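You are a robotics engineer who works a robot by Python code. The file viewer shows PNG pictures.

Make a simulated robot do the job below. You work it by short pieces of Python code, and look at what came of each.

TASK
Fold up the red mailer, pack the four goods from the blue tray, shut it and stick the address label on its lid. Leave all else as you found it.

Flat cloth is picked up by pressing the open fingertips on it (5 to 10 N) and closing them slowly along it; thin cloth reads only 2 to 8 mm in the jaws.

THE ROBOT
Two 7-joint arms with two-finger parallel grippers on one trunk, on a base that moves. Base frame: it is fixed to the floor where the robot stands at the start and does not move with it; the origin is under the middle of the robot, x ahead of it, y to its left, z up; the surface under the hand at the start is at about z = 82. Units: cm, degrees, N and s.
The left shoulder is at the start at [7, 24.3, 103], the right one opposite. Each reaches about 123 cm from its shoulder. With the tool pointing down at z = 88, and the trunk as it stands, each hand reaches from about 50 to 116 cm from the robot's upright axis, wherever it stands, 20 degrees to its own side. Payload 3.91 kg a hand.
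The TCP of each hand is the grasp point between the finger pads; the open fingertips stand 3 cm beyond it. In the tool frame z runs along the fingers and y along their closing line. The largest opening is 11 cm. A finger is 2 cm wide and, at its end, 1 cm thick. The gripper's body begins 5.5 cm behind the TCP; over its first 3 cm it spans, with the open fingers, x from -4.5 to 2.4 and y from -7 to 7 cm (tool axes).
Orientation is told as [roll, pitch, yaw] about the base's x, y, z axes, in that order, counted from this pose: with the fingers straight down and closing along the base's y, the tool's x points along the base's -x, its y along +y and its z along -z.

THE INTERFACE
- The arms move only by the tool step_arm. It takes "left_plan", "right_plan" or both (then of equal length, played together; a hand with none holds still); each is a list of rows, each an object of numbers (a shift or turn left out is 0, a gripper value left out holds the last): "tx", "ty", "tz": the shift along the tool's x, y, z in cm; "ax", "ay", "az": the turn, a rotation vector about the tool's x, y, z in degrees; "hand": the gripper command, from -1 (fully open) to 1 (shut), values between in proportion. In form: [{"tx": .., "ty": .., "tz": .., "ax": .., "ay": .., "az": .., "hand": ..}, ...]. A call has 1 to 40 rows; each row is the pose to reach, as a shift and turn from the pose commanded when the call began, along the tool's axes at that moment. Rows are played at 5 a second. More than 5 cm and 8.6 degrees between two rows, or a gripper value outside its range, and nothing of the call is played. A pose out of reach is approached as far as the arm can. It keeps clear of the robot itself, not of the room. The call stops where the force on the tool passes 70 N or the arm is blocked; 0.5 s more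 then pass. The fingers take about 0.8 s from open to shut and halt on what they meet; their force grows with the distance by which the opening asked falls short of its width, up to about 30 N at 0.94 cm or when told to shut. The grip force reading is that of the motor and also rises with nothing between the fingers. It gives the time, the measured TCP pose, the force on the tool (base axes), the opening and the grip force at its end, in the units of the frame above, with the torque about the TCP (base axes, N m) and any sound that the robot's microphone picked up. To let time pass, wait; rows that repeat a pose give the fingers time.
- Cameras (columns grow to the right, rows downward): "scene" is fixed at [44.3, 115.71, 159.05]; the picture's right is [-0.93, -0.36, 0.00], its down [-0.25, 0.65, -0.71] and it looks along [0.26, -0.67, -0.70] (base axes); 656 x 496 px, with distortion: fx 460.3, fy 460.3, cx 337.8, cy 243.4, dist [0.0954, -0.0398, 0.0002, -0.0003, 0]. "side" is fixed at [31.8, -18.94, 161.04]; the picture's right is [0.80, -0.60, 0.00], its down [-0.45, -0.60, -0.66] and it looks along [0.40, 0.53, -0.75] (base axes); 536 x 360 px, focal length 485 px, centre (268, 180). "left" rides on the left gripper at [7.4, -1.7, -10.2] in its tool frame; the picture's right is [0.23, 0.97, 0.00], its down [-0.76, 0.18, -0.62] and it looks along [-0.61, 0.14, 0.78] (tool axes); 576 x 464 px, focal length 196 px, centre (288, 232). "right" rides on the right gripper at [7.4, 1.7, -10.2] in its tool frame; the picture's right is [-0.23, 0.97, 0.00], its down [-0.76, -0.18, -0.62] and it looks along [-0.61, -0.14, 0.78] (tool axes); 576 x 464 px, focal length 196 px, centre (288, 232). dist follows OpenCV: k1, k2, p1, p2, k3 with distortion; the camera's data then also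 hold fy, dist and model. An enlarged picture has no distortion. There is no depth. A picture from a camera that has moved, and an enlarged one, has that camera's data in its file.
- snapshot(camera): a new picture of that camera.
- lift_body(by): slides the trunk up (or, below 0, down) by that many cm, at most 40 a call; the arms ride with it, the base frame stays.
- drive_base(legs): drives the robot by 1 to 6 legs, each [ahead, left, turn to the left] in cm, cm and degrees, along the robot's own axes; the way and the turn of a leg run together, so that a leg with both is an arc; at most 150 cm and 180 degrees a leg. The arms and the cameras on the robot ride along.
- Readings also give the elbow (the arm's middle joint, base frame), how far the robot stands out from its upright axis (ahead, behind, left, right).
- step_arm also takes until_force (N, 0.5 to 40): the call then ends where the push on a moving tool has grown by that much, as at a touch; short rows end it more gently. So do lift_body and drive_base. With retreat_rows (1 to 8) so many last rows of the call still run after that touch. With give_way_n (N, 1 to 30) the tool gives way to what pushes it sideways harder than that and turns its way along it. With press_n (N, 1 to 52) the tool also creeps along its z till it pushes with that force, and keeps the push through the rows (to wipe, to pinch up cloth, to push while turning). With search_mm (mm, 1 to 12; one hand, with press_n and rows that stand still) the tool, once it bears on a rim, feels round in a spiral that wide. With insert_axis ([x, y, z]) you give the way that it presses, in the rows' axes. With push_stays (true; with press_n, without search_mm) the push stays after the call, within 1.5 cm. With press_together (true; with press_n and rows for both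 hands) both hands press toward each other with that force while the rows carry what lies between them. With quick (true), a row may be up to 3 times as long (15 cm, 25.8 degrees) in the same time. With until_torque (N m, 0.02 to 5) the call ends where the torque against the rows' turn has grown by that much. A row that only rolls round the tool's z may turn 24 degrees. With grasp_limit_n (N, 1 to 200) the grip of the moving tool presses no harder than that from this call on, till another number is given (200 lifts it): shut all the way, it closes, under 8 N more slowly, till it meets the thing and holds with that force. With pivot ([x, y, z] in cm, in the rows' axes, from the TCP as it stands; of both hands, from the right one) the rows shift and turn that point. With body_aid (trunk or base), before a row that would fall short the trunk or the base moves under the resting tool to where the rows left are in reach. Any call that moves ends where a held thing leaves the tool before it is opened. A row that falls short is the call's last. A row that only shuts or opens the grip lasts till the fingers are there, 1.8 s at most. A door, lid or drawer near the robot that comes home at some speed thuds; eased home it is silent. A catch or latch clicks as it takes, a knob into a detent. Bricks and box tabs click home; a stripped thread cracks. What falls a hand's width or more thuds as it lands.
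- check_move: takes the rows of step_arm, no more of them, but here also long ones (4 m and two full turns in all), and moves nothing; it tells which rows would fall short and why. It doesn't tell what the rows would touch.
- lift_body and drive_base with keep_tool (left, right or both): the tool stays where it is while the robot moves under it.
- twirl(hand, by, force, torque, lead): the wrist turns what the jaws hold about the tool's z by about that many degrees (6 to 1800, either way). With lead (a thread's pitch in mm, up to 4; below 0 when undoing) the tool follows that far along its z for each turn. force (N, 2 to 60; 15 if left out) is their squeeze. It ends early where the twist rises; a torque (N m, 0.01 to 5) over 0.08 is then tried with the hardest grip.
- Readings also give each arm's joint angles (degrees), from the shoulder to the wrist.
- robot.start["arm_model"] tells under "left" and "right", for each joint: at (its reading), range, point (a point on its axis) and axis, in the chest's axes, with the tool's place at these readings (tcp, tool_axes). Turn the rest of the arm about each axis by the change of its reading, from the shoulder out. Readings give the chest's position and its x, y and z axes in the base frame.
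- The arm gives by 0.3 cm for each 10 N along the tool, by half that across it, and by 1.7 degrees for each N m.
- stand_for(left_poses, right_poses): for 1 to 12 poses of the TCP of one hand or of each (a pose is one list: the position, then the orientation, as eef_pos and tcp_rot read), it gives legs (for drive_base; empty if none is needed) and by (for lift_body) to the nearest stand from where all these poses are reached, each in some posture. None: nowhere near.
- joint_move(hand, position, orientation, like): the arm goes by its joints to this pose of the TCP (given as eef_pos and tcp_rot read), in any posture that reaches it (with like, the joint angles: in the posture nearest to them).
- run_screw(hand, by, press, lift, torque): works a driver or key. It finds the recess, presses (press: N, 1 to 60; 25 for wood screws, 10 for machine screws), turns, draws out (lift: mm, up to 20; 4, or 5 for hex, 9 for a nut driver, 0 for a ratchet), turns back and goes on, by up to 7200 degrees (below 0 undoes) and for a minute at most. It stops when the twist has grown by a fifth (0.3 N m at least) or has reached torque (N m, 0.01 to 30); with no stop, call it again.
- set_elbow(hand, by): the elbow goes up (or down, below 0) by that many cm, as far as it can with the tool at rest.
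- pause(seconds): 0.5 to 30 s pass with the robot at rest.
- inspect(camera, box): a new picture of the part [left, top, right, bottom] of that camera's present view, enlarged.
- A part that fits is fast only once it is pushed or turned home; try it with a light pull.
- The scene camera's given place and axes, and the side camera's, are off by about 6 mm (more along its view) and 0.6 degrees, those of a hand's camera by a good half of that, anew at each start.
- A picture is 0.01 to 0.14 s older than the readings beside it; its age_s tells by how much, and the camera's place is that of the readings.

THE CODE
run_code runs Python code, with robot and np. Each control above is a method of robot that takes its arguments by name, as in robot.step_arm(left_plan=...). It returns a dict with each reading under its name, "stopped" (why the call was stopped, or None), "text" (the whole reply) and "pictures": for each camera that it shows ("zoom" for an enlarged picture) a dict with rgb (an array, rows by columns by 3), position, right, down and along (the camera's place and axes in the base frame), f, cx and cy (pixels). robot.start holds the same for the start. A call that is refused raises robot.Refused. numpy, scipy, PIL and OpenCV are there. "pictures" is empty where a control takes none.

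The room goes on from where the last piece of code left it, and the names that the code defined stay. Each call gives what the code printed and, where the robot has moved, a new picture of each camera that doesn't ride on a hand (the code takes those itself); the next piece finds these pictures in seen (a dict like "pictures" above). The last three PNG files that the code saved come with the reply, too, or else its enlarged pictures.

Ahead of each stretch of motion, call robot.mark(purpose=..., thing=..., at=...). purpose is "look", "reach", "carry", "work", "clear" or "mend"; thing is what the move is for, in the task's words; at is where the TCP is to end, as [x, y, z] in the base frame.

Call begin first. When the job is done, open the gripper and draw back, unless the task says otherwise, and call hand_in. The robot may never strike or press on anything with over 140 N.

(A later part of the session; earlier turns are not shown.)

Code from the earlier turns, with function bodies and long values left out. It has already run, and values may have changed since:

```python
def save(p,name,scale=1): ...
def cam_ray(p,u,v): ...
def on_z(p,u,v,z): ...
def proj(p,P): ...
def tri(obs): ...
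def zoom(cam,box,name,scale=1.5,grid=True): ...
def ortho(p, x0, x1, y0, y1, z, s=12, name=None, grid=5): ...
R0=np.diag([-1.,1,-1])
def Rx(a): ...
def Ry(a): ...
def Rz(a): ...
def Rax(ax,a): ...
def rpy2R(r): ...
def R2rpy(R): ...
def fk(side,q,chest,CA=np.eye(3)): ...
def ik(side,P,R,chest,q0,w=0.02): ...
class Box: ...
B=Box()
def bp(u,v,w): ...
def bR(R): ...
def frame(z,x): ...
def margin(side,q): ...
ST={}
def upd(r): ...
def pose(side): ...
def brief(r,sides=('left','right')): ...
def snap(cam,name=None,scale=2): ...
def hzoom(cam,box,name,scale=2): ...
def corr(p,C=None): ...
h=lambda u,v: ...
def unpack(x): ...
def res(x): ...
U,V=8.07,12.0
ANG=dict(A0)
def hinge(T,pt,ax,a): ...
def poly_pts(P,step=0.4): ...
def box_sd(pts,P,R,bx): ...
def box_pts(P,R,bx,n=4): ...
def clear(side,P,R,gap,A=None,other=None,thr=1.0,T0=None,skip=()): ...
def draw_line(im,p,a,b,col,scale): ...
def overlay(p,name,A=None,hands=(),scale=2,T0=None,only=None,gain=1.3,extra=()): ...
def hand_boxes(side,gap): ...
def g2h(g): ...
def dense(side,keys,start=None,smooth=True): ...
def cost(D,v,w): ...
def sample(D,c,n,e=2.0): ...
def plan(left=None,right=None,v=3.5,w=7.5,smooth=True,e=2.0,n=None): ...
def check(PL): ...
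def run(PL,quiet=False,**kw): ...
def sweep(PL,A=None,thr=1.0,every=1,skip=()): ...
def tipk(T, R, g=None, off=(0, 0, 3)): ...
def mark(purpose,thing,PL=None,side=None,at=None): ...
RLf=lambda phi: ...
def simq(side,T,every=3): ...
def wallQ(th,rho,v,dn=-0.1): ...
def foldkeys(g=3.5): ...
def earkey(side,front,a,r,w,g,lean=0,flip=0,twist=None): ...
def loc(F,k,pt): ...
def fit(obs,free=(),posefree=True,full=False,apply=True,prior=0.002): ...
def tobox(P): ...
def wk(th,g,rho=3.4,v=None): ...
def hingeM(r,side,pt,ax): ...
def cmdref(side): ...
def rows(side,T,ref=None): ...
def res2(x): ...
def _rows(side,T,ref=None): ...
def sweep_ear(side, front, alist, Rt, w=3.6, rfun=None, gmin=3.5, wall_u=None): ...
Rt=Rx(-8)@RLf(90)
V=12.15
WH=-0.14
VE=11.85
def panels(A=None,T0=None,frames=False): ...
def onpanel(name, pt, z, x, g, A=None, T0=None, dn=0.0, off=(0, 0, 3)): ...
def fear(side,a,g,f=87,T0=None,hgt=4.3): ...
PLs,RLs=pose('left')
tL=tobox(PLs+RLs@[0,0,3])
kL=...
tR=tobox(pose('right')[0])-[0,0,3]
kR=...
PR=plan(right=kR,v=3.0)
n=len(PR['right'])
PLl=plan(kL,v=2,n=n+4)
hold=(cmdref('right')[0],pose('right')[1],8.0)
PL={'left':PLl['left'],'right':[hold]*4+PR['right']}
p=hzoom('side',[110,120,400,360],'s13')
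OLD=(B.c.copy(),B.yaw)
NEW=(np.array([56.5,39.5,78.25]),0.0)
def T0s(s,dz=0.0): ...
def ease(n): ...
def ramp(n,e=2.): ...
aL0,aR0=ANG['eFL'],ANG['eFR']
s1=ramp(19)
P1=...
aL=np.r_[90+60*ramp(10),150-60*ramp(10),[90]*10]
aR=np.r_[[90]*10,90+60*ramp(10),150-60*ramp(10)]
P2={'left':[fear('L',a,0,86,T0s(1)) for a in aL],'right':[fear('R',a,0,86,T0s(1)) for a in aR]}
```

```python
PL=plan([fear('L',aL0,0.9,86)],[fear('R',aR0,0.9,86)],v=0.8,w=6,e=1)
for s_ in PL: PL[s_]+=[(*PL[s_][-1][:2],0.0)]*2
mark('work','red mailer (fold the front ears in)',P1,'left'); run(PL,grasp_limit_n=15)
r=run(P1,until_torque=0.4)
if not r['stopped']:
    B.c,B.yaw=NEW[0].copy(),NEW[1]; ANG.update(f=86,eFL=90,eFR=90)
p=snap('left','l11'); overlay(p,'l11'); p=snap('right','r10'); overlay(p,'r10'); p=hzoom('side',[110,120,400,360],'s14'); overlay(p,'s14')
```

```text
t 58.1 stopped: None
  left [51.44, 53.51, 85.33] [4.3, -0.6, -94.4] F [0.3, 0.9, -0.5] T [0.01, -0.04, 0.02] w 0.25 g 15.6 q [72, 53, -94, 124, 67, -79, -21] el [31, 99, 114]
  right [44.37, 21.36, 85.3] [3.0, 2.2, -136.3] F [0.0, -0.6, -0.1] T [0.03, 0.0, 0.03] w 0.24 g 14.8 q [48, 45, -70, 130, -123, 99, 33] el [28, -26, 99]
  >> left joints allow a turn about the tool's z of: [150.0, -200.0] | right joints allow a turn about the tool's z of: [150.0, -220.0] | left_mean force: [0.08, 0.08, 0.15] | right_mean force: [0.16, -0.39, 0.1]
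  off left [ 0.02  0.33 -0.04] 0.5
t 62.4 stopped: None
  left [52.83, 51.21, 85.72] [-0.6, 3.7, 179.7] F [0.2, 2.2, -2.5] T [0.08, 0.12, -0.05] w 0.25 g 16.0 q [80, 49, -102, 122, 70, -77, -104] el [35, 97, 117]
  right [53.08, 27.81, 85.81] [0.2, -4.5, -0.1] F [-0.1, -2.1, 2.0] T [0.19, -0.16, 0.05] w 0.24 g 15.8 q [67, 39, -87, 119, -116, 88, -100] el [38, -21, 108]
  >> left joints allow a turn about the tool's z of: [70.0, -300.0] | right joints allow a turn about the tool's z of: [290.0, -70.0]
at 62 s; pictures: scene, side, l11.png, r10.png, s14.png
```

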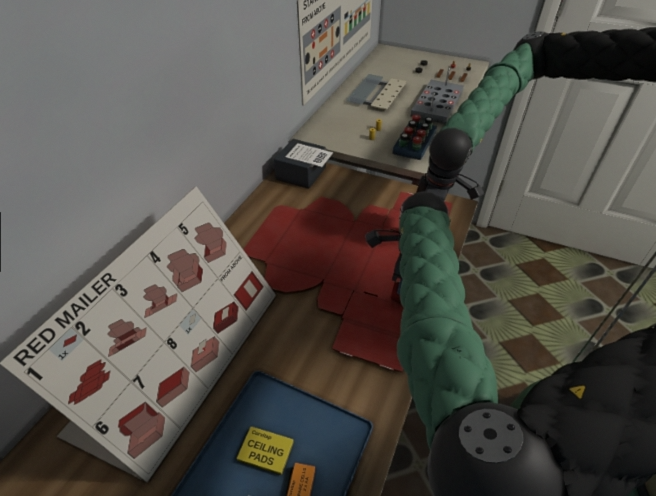

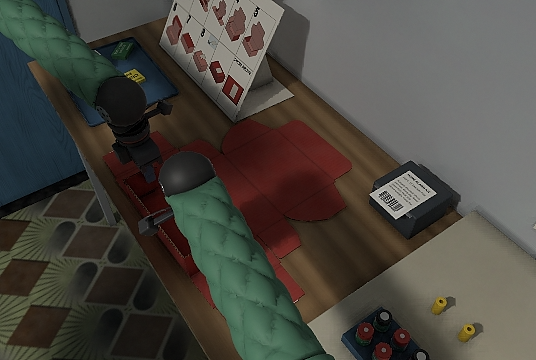

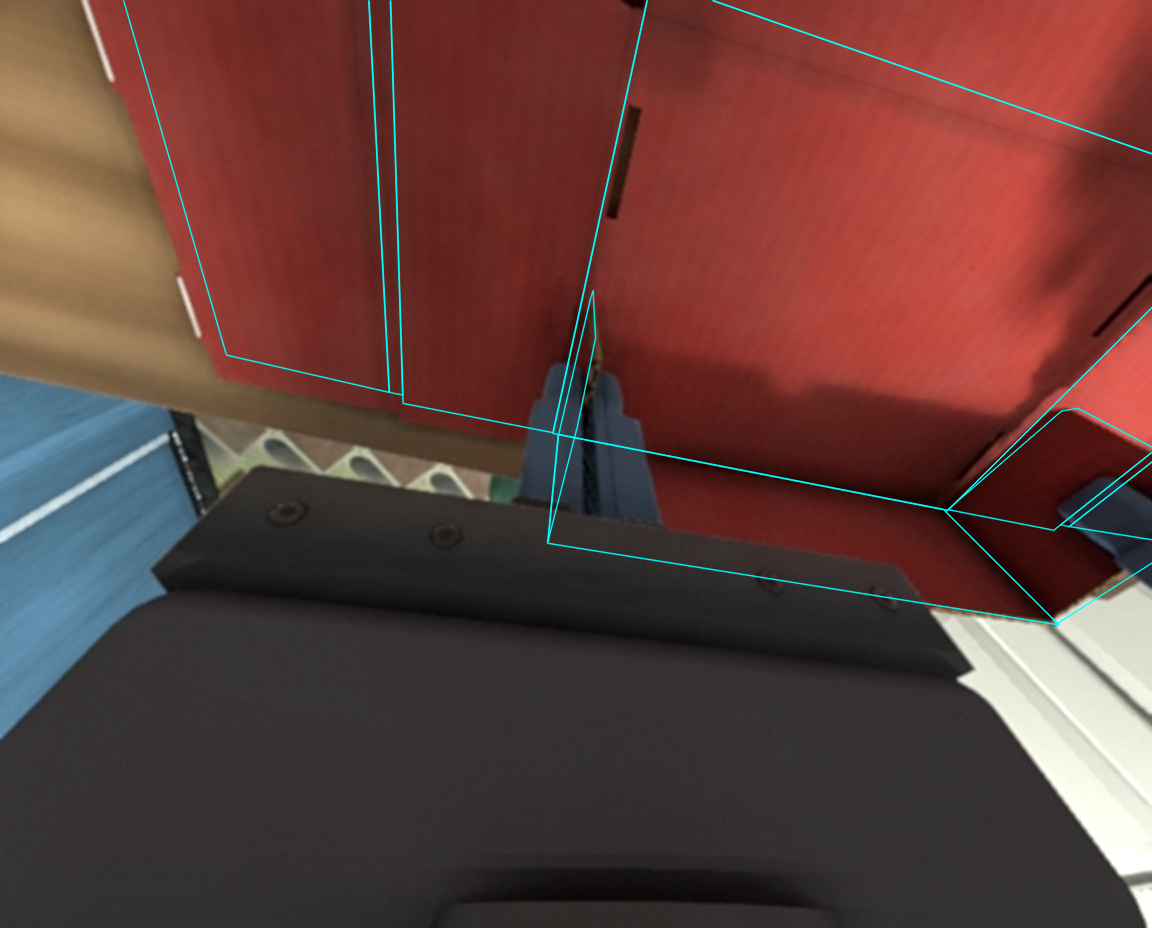

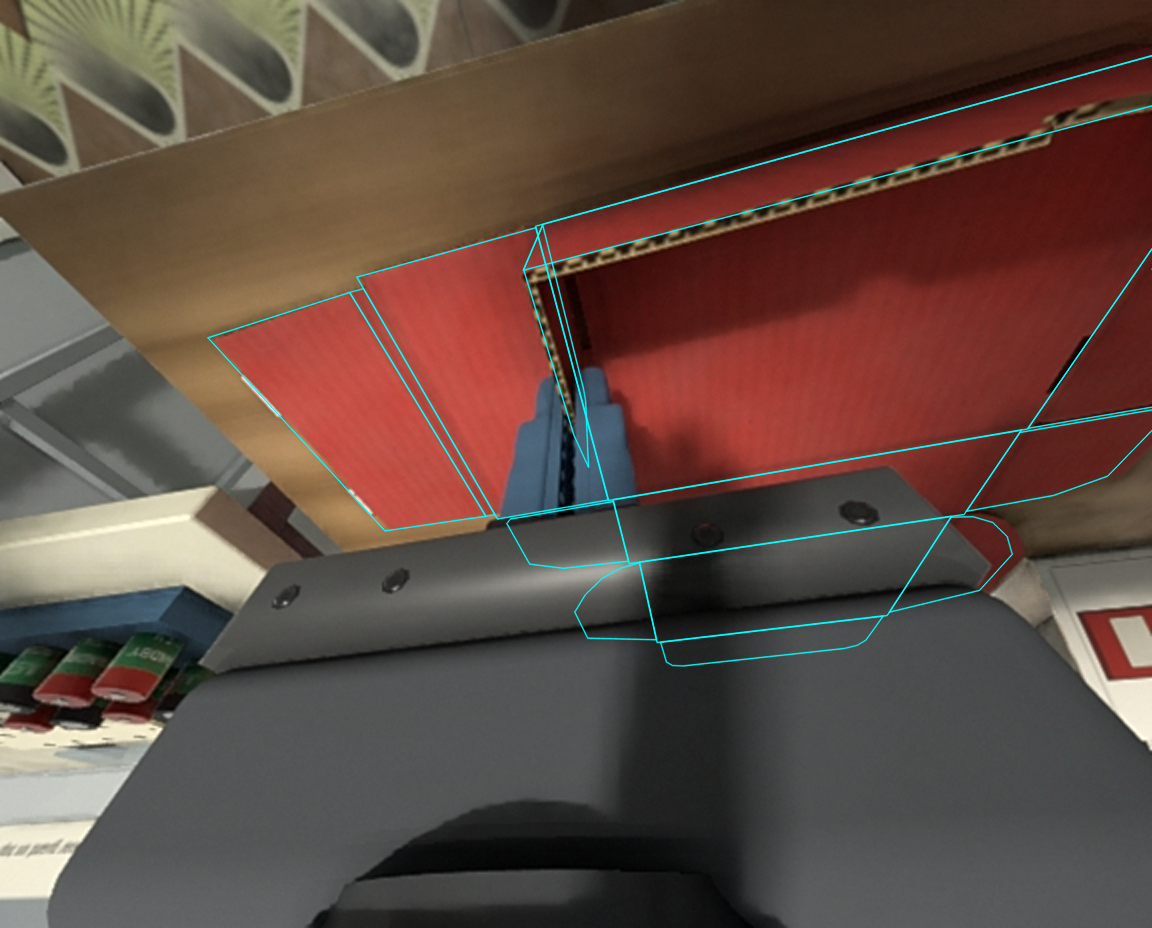

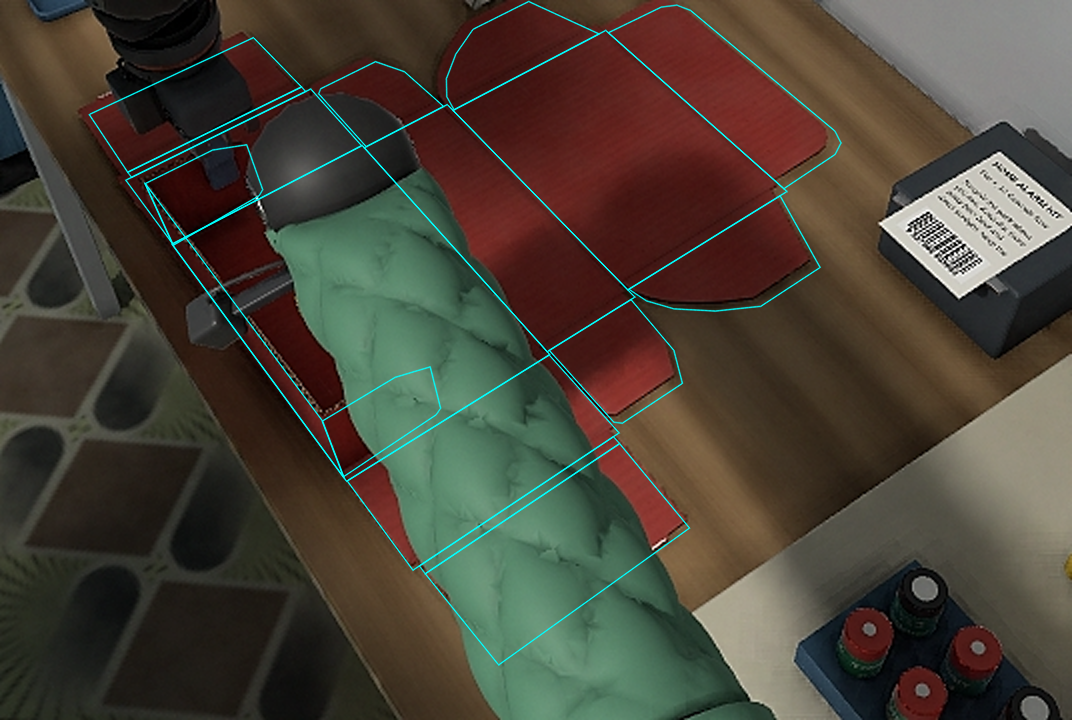

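```python
fit([('r10',535,277,'f',(-15.47,-11.85)),('r10',800,205,'f',(-15.47,-11.85),(-15.47,11.85)),('l11',1057,622,'f',(-15.47,-11.85)),('l11',217,378,'s2L',(-7.28,27.88)),('l11',623,162,'base',(4.18,11.45)),('r10',208,338,'s2R',(-7.28,-27.88)),('r10',385,530,'s2R',(7.28,-27.88)),('r10',1069,365,'base',(4.18,11.45)),('s14',809,260,'dR',(28,-17.8)),('s14',79,113,'s2L',(-7.28,27.88)),('s14',246,32,'s2L',(7.28,27.88))],['f'])
def about(side,axis_pt,axis,angs,g=0.0,ref=None):
    P,R=ref or pose(side); return [(axis_pt+Rax(axis,a)@(P-axis_pt),Rax(axis,a)@R,g) for a in angs]
F,G=panels(frames=True); axv=F['f'][0]@np.array([-1.,0,0])
hL=loc(F,'f',(-12,VE,WH)); hR=loc(F,'f',(-12,-VE,WH))
for s_,hp in (('left',hL),('right',hR)):
    P,R=pose(s_); print(s_,'hinge in tool',(R.T@(hp-P)).round(2),'axis in tool',(R.T@axv).round(3))
P2={'left':about('left',hL,axv,-(aL-90)),'right':about('right',hR,axv,(aR-90))}
check(P2)
```

```text
pose [56.15 39.84 78.25] 0.52  {'f': np.float64(88.2)} res mm [ 0.3 -0.5  0.2  0.3 -0.2  2.7 -7.4 -0.8 -1.1  0.5 -1.8  2.7  0.2  0.1
 -1.1  2.3  1.3  0.5  1.  -1.9  3.6]
left hinge in tool [-5.21 -0.35  3.36] axis in tool [ 0.033 -0.01  -0.999]
right hinge in tool [5.3  0.09 3.37] axis in tool [-0.047  0.003 -0.999]
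30 rows: every row is in reach
at 62 s; pictures: scene, side
```

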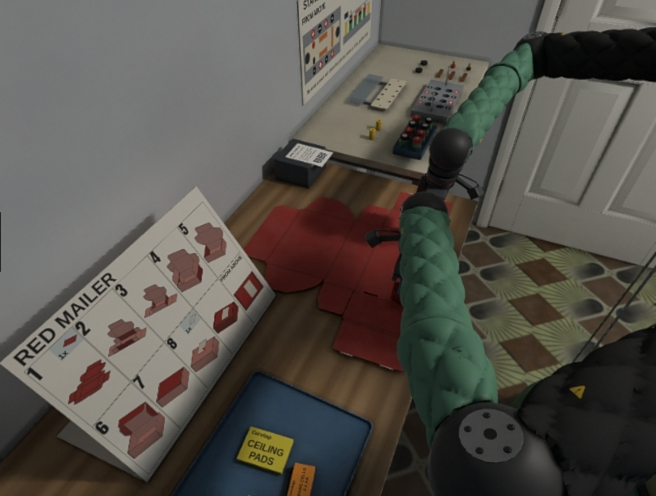

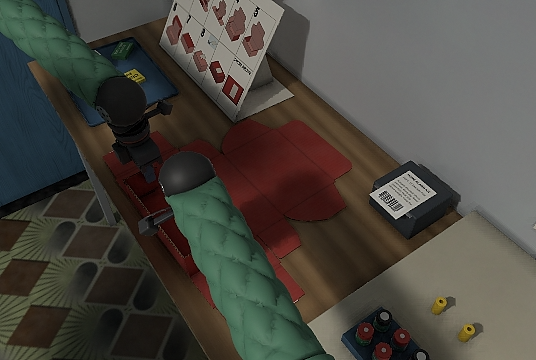

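```python
PLp,RLp=pose('left'); PRp,RRp=pose('right')
aL=np.r_[90+62*ramp(10),152-64*ramp(10),[88]*10]; aR=np.r_[[90]*10,90+62*ramp(10),152-64*ramp(10)]
P2={'left':about('left',PLp+RLp@[-5.15,0,3.3],RLp@[0.02,0,-1],-(aL-90)),'right':about('right',PRp+RRp@[5.2,0,3.3],RRp@[-0.025,0,-1],(aR-90))}
for s_ in P2: P2[s_]+=[(*P2[s_][-1][:2],g) for g in (2.0,4.0,4.0)]
check(P2)
mark('work','red mailer (crease the front ears)',P2,'left'); r=run(P2)
p=snap('left','l12'); overlay(p,'l12'); p=snap('right','r11'); overlay(p,'r11'); p=hzoom('side',[110,120,400,360],'s15'); overlay(p,'s15')
```

```text
33 rows: every row is in reach
t 69.4 stopped: None
  left [52.88, 51.27, 85.66] [-0.1, 3.7, -178.2] F [0.2, -0.5, -0.2] T [0.02, -0.01, -0.01] w 4.04 g 0.1 q [80, 49, -101, 122, 69, -77, -102] el [35, 97, 117]
  right [53.01, 27.57, 85.72] [0.4, -4.4, -2.1] F [-0.2, -0.9, 0.1] T [0.01, 0.0, 0.01] w 4.05 g 0.1 q [67, 39, -87, 119, -116, 88, -98] el [38, -21, 108]
  >> left joints allow a turn about the tool's z of: [70.0, -300.0] | right joints allow a turn about the tool's z of: [290.0, -80.0] | left_mean force: [-0.2, 0.05, 0.05] | right_mean force: [-0.24, 0.07, 0.06]
at 69 s; pictures: scene, side, l12.png, r11.png, s15.png
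```

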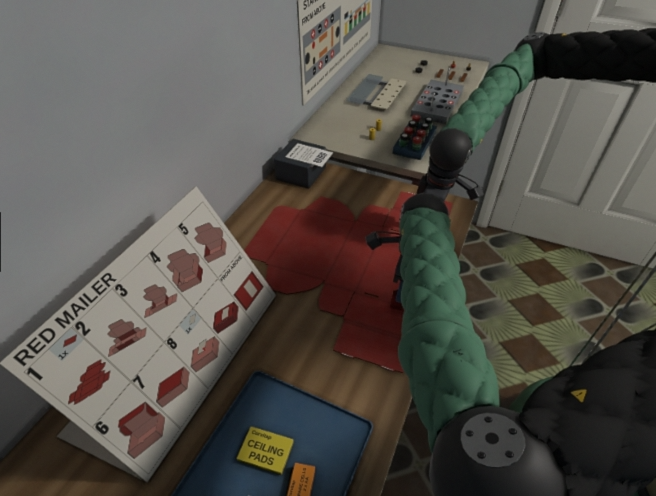

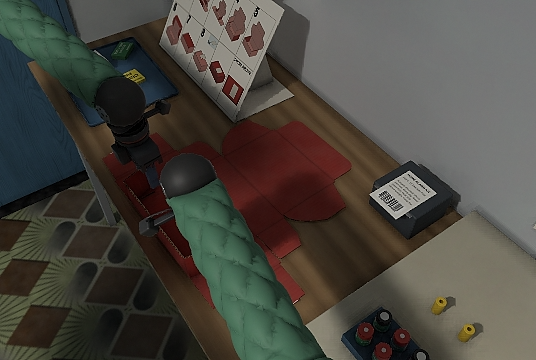

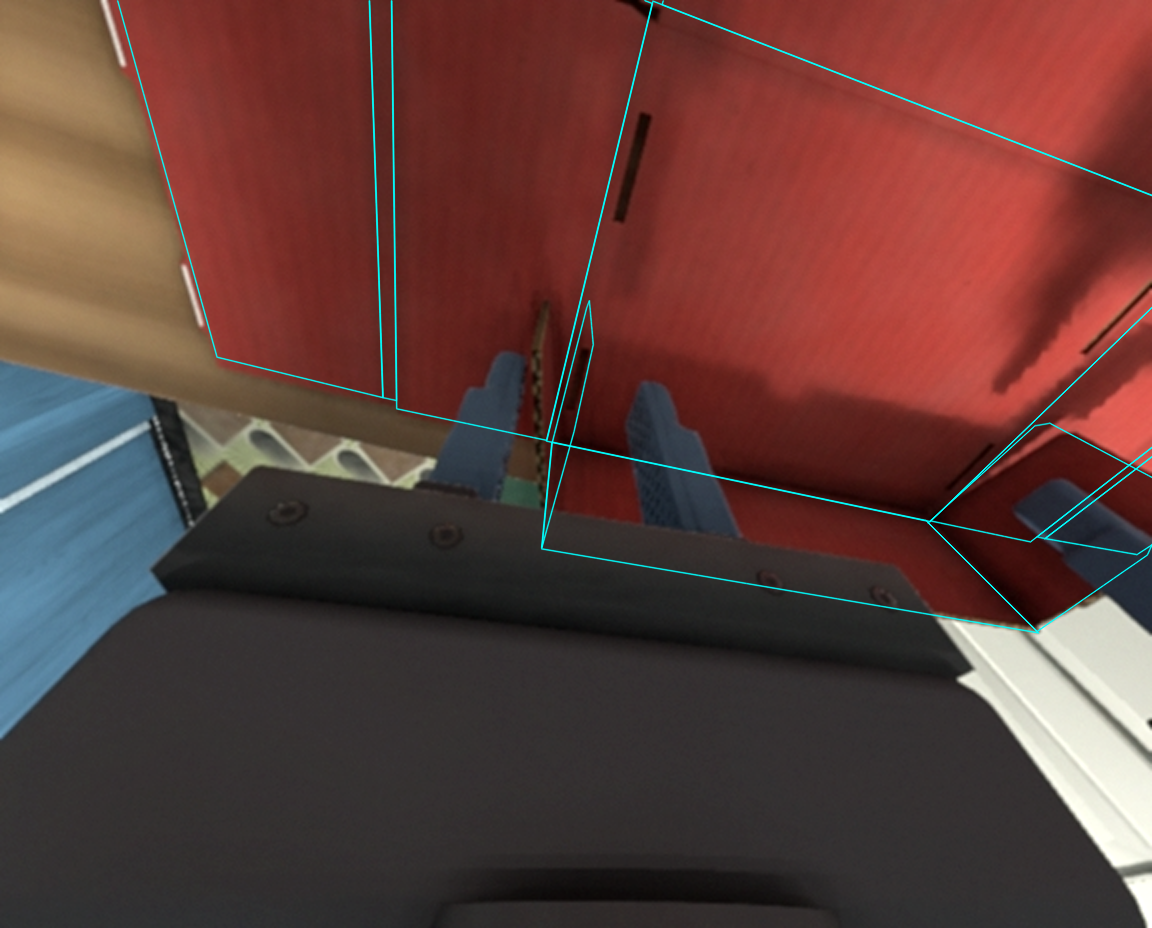

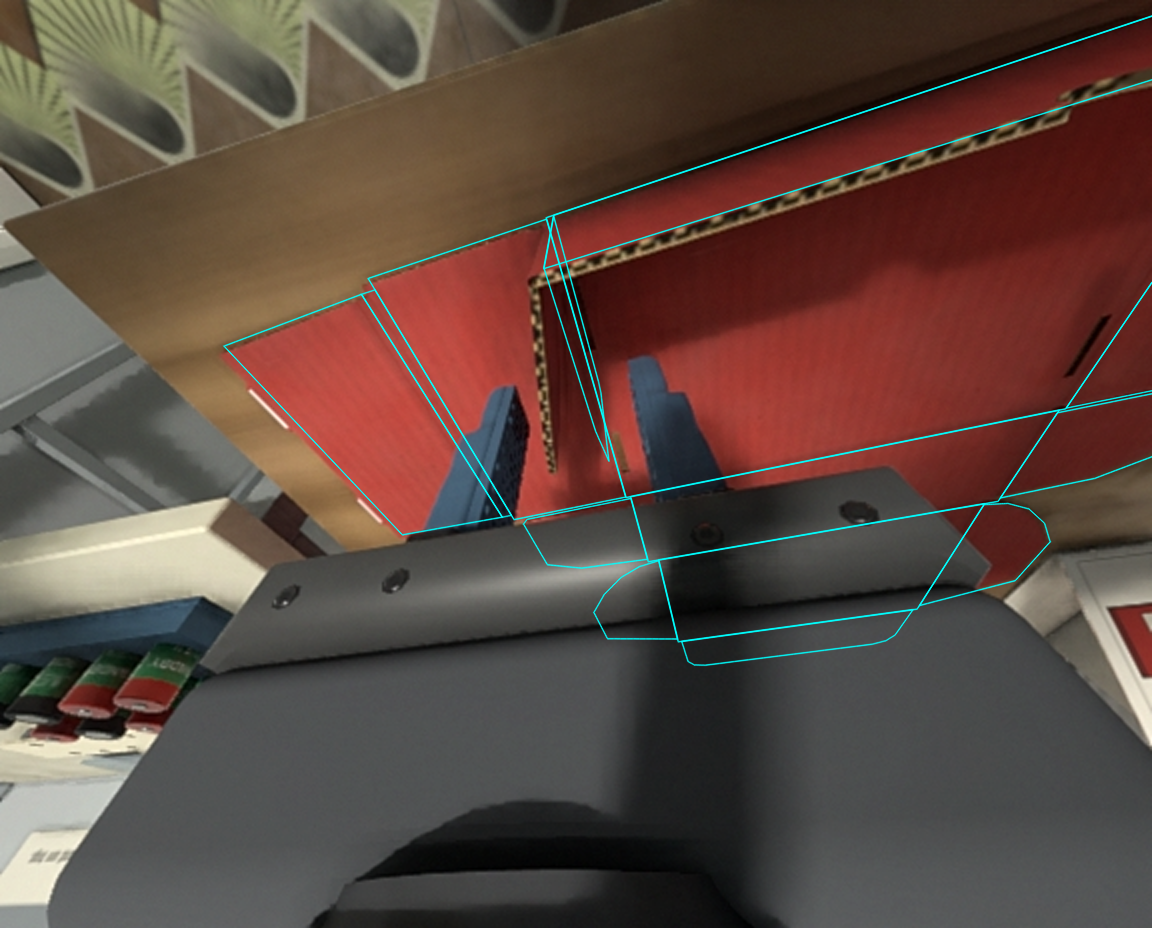

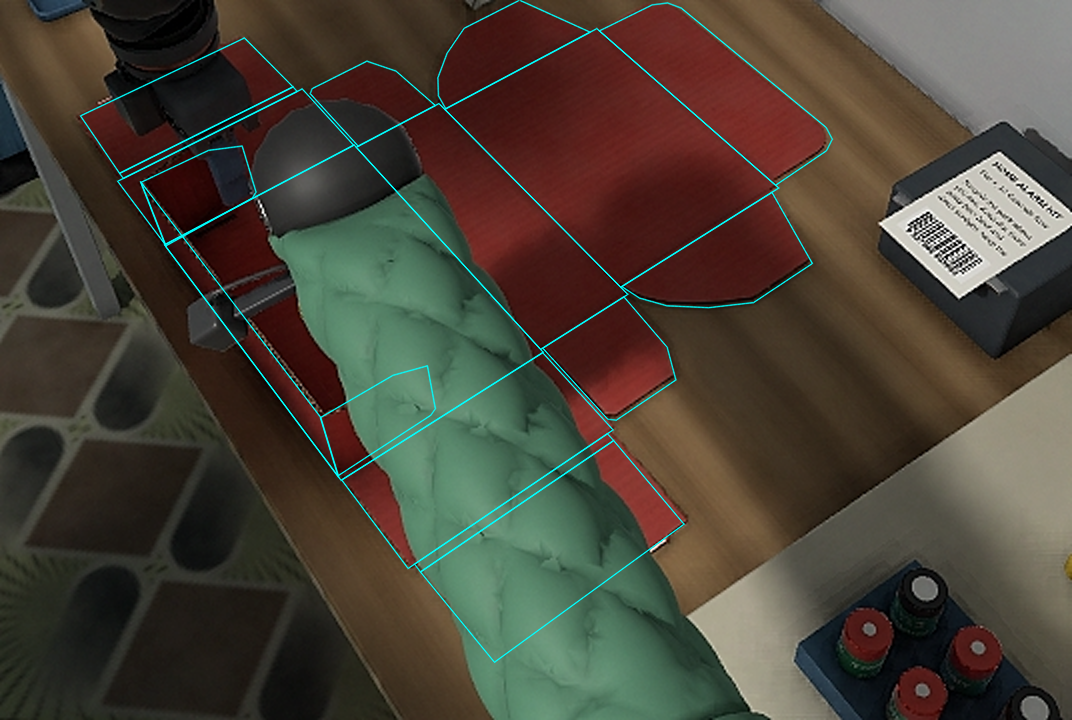

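```python
fit([('r11',535,283,'f',(-15.47,-11.85)),('r11',800,195,'f',(-15.47,-11.85),(-15.47,11.85)),('l12',1040,631,'f',(-15.47,-11.85)),('l12',218,358,'s2L',(-7.28,27.88)),('l12',632,167,'base',(4.18,11.45)),('r11',224,347,'s2R',(-7.28,-27.88)),('r11',403,536,'s2R',(7.28,-27.88)),('r11',1088,345,'base',(4.18,11.45)),('s15',811,262,'dR',(28,-17.8)),('s15',81,116,'s2L',(-7.28,27.88)),('s15',245,38,'s2L',(7.28,27.88)),('l12',536,355,'eFL',(-13.8,19.4)),('r11',551,471,'eFR',(-15.05,-17))],['f','eFL','eFR'])
UE=11.6
def padkey(side,u,v,w,g,tilt=4):
    s=1 if side=='left' else -1
    return tipk((u,s*v,w),Rx(-s*tilt)@R0,g,off=(0,s*g/2,3))
tL=tobox(pose('left')[0])-[0,0,3]; tR=tobox(pose('right')[0])-[0,0,3]
kL=[tipk(tL+[0,0.3,4.6],Rz(-165)@R0,4.0),tipk((4,15,9.5),Rz(-90)@R0,6),tipk((10.5,15.7,5),Rx(-3)@Rz(-20)@R0,8.5),padkey('left',UE,20.0,0.7,9.0)]
kR=[tipk(tR+[0,-0.2,4.6],R0,4.0),tipk((5,-13.5,9.5),Rx(2)@R0,8),tipk((11,-14.5,5),Rx(4)@R0,11),padkey('right',UE,20.0,0.7,11.0)]
PL=plan(kL,kR,v=3,w=8.0); check(PL); sweep(PL,thr=0.5,every=2)
mark('reach','red mailer (back ears)',PL,'left'); run(PL,grasp_limit_n=15)
p=snap('left','l13'); overlay(p,'l13'); p=snap('right','r12'); overlay(p,'r12')
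```

```text
pose [56.17 39.74 78.25] 0.69  {'f': np.float64(87.1), 'eFL': np.float64(75.2), 'eFR': np.float64(73.7)} res mm [  1.   -2.8   0.8   1.    0.9  -0.2   1.1   1.7  -1.   -1.7   1.8  -1.5
   0.9   4.2   3.    1.5  -0.4  -1.2  -0.5  -1.2  -0.7   0.   -3.7  -0.
 -11.1]
25 rows: every row is in reach
0 left ['tip-1/eFL:0.2']
t 74.9 stopped: None
  left [67.62, 55.83, 82.44] [-4.0, -0.2, 1.1] F [0.8, 0.2, 0.5] T [0.02, 0.03, -0.02] w 8.95 g 0.1 q [71, 46, -88, 100, 76, -77, 56] el [35, 95, 111]
  right [67.93, 25.15, 82.4] [3.3, 0.2, 0.8] F [0.1, 0.1, -0.8] T [-0.03, 0.01, -0.03] w 10.93 g 0.0 q [68, 35, -84, 97, -108, 82, -120] el [40, -18, 107]
  >> left joints allow a turn about the tool's z of: [220.0, -120.0] | right joints allow a turn about the tool's z of: [310.0, -50.0]
  off left [0.04 0.23 0.18] 0.5
at 75 s; pictures: scene, side, l13.png, r12.png
```

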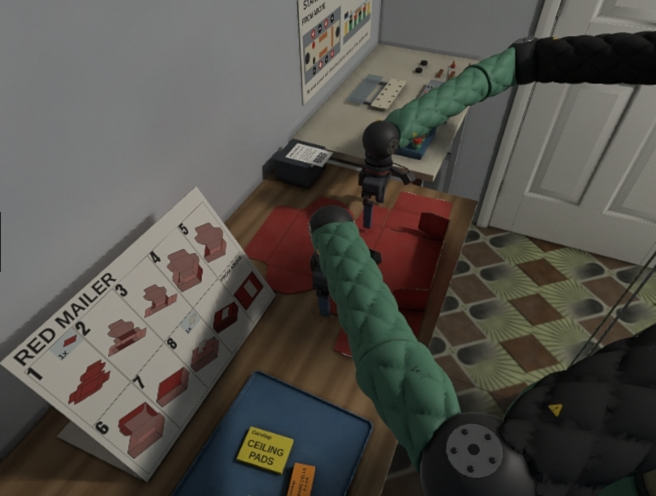

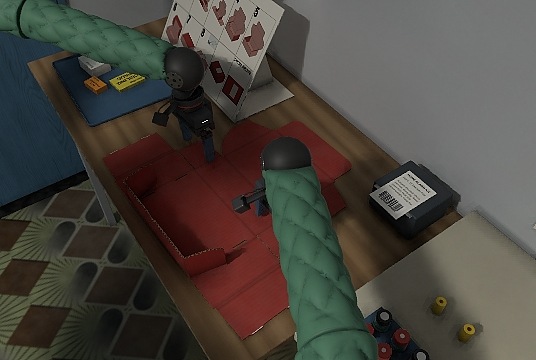

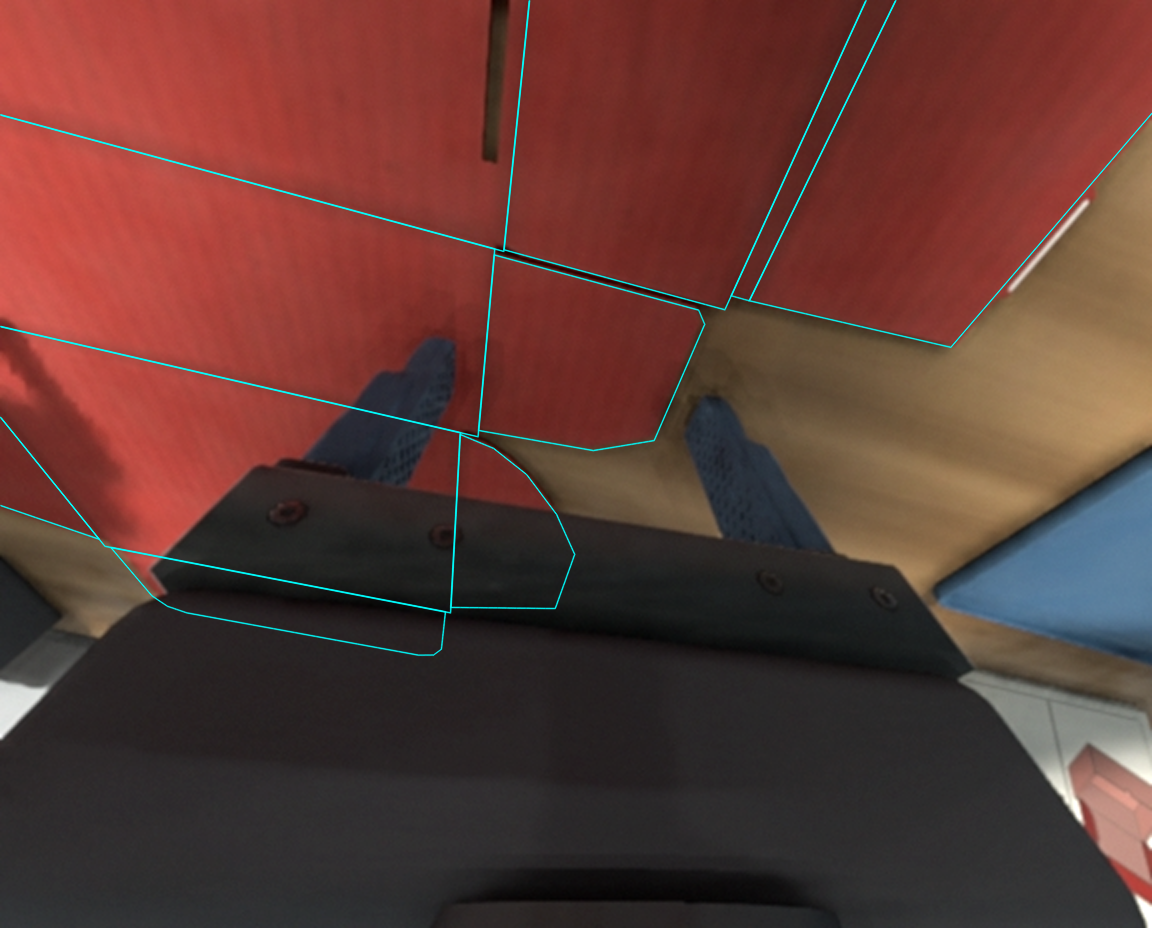

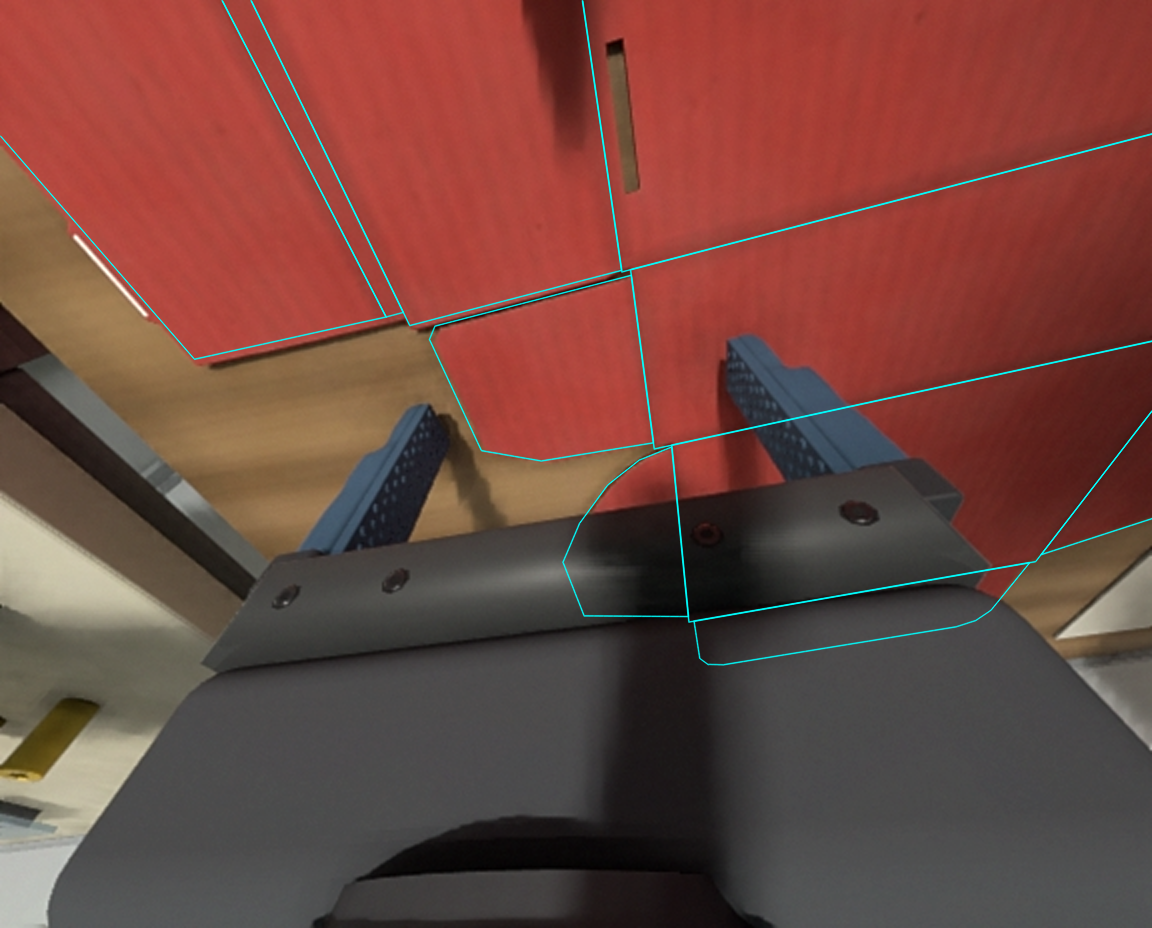

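```python
def padpos(side):
    P,R=pose(side); s=1 if side=='left' else -1; g=ST[side+'_gripper_width']
    y=s*np.sign(R[1,1]); return tobox(P+R@[0,y*g/2,3]).round(2)
PL=plan([padkey('left',UE,19.85,-0.22,9.0)],[padkey('right',UE,19.7,-0.22,11.0)],v=0.4,e=1.5)
for s_ in PL: PL[s_]+=[PL[s_][-1]]*2
mark('reach','red mailer (back ears)',PL,'left'); run(PL); print(padpos('left'),padpos('right'))
```

```text
t 76.3 stopped: None
  left [67.51, 55.43, 81.3] [-3.9, -0.2, 0.7] F [-0.5, 0.1, 0.6] T [0.1, 0.04, 0.06] w 8.96 g 0.2 q [70, 46, -88, 99, 76, -76, 55] el [35, 95, 111]
  right [68.05, 25.43, 81.44] [4.2, -0.3, 0.5] F [-0.2, 0.4, 0.5] T [-0.12, 0.0, 0.03] w 10.93 g 0.0 q [67, 35, -84, 96, -108, 81, -120] el [40, -18, 107]
  >> left joints allow a turn about the tool's z of: [220.0, -120.0] | right joints allow a turn about the tool's z of: [320.0, -50.0] | left_mean force: [-0.93, 0.32, 1.57] | right_mean force: [0.15, -0.3, 1.21]
[11.54 19.82 -0.25] [ 11.71 -19.68  -0.2 ]
at 76 s; pictures: scene, side
```

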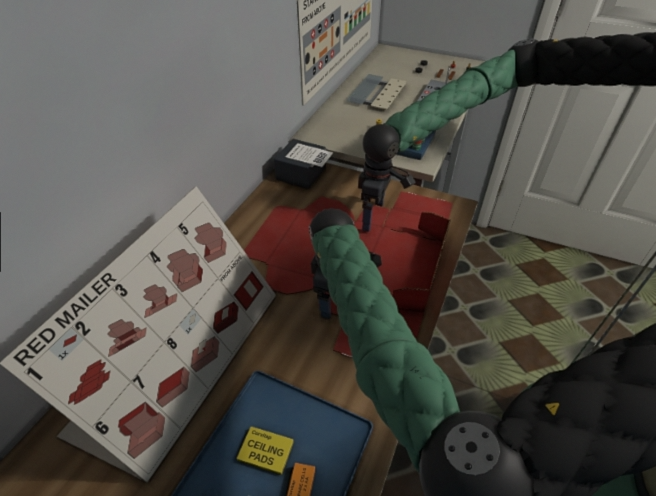

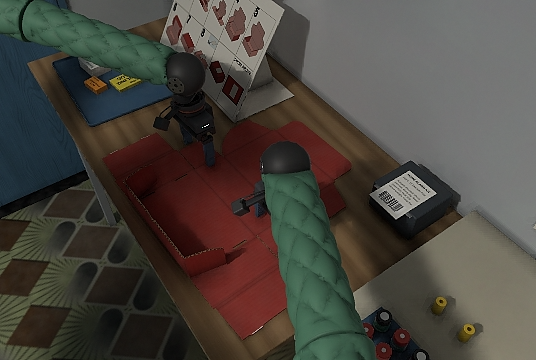

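```python
(Pl,Rl),(Pr,Rr)=pose('left'),pose('right'); vv=Rz(B.yaw)@np.array([0,1.,0])
PL={'left':[(Pl-vv*a+[0,0,-0.01],Rl,g) for a,g in ((.15,9),(.3,7.0),(.3,7.0),(.3,7.0),(.3,7.0),(.3,7.0),(.3,7.0))],'right':[(Pr+vv*a,Rr,11.) for a in (.14,.28,.28,.28,.28,.28,.28)]}
mark('work','red mailer (lift the back ears by their edges)',PL,'left'); run(PL,grasp_limit_n=3.5); print(padpos('left'),padpos('right'))
hzoom('left',[300,130,420,250],'l14'); hzoom('right',[170,140,290,260],'r13')
```

```text
t 78.2 stopped: None
  left [67.65, 55.36, 81.3] [-3.4, 0.0, 0.6] F [0.5, 4.5, 1.7] T [0.16, -0.03, -0.07] w 7.19 g 1.8 q [70, 45, -88, 99, 76, -77, 55] el [36, 95, 111]
  right [68.1, 25.58, 81.52] [3.9, -0.2, 0.4] F [-0.9, -4.1, 2.0] T [-0.2, 0.02, -0.01] w 11.0 g 1.8 q [67, 35, -84, 96, -108, 81, -119] el [40, -18, 107]
  >> left joints allow a turn about the tool's z of: [220.0, -120.0] | right joints allow a turn about the tool's z of: [320.0, -50.0] | left_mean force: [0.41, 1.06, 1.97] | right_mean force: [-0.26, -0.95, 1.92]
  off left [0.14 0.23 0.01] 0.5
[11.68 18.89 -0.16] [ 11.74 -19.59  -0.1 ]
at 78 s; pictures: scene, side, l14.png, r13.png
```

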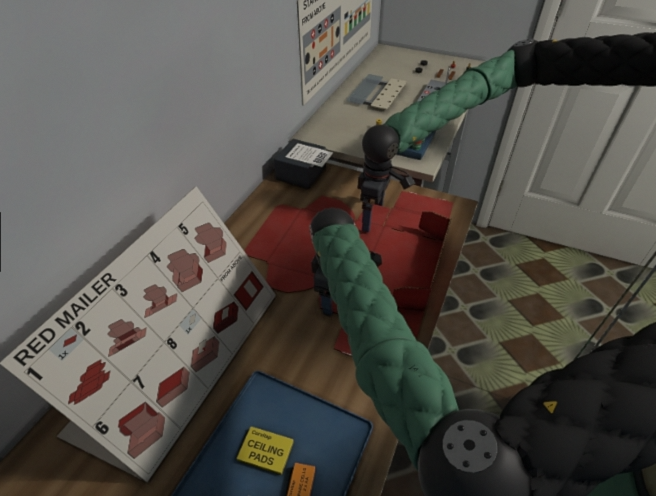

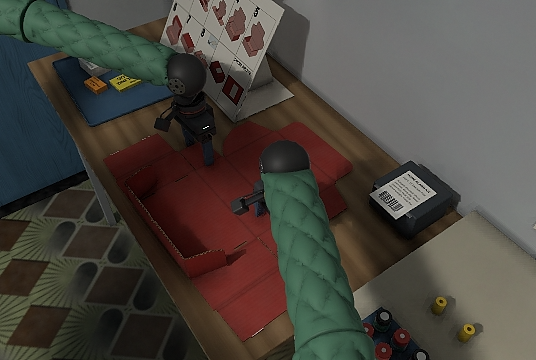

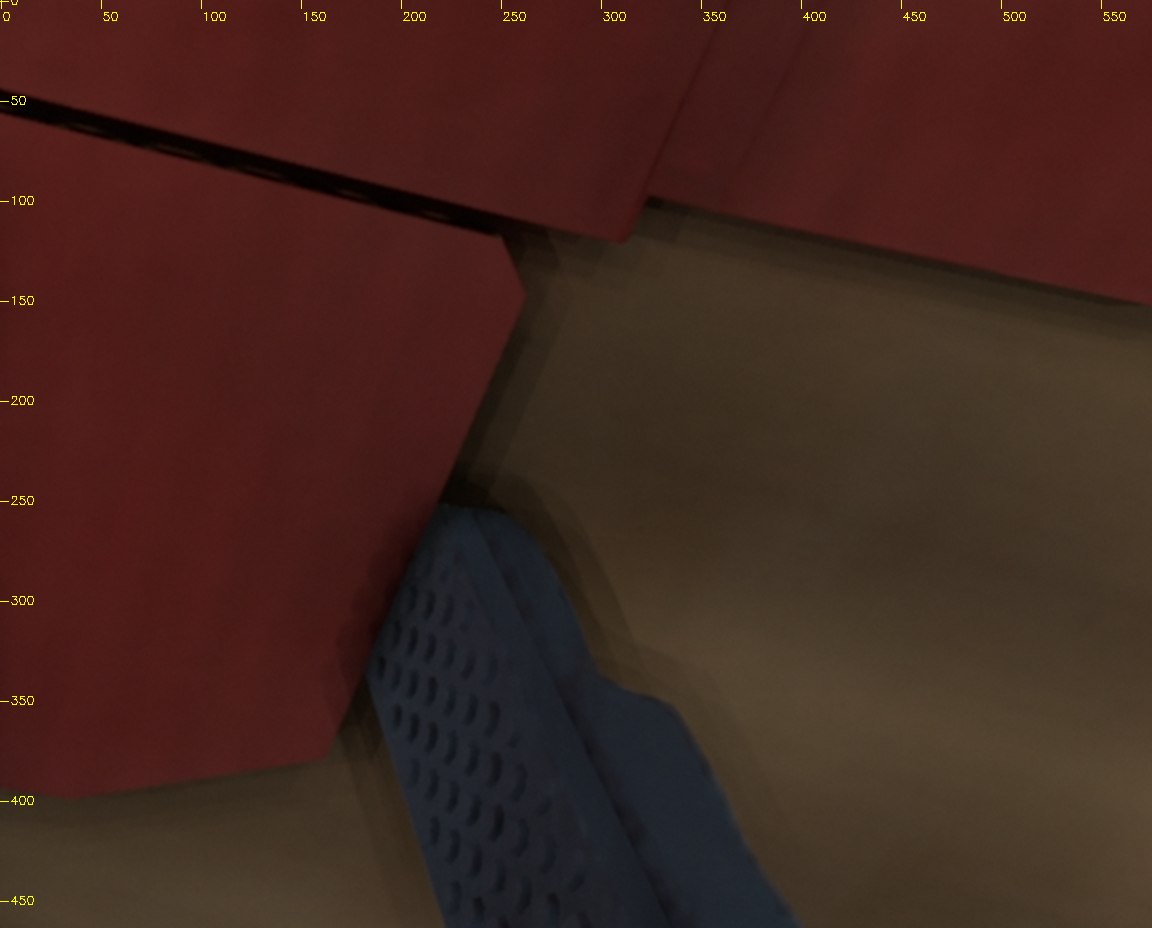

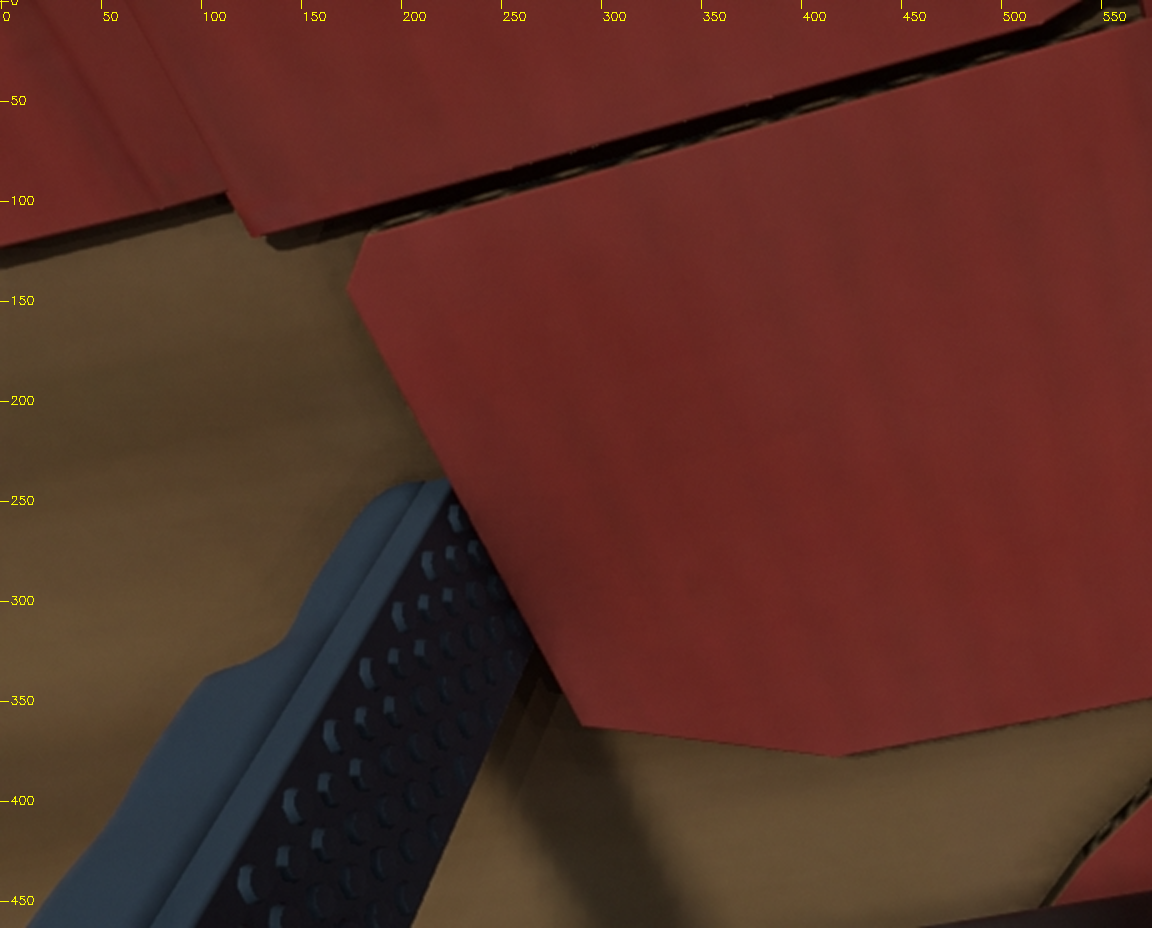

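```python
(Pl,Rl),(Pr,Rr)=cmdref('left'),cmdref('right'); up=np.array([0,0,1.])
ths=[0,2,5,9,14,20,27,34,41,47,52,55]
def arc(th,L=7.45): t=np.radians(th); return L*(1-np.cos(t)),L*np.sin(t)
PL={'left':[(Pl-vv*arc(t)[0]+up*arc(t)[1],Rl,6.0) for t in ths],'right':[(Pr+vv*arc(t)[0]+up*arc(t)[1],Rr,11.) for t in ths]}
mark('work','red mailer (lift the back ears by their edges)',PL,'left'); run(PL); print(padpos('left'),padpos('right'))
ANG.update(eBL=55,eBR=55)
p=snap('left','l15'); overlay(p,'l15'); p=snap('right','r14'); overlay(p,'r14')
```

```text
t 85.8 stopped: None
  left [67.66, 52.1, 87.42] [-4.0, -0.2, 0.4] F [0.0, 0.2, 0.4] T [-0.03, -0.03, 0.02] w 6.02 g 0.2 q [73, 44, -87, 102, 78, -80, 58] el [37, 94, 113]
  right [67.92, 28.69, 87.44] [4.3, -0.4, 0.5] F [0.1, 0.1, 0.5] T [0.02, -0.03, -0.01] w 10.95 g 0.2 q [70, 33, -82, 98, -106, 85, -116] el [42, -16, 110]
  >> left joints allow a turn about the tool's z of: [230.0, -110.0] | right joints allow a turn about the tool's z of: [310.0, -50.0]
[11.67 15.01  5.97] [ 11.62 -16.43   5.79]
at 86 s; pictures: scene, side, l15.png, r14.png
```

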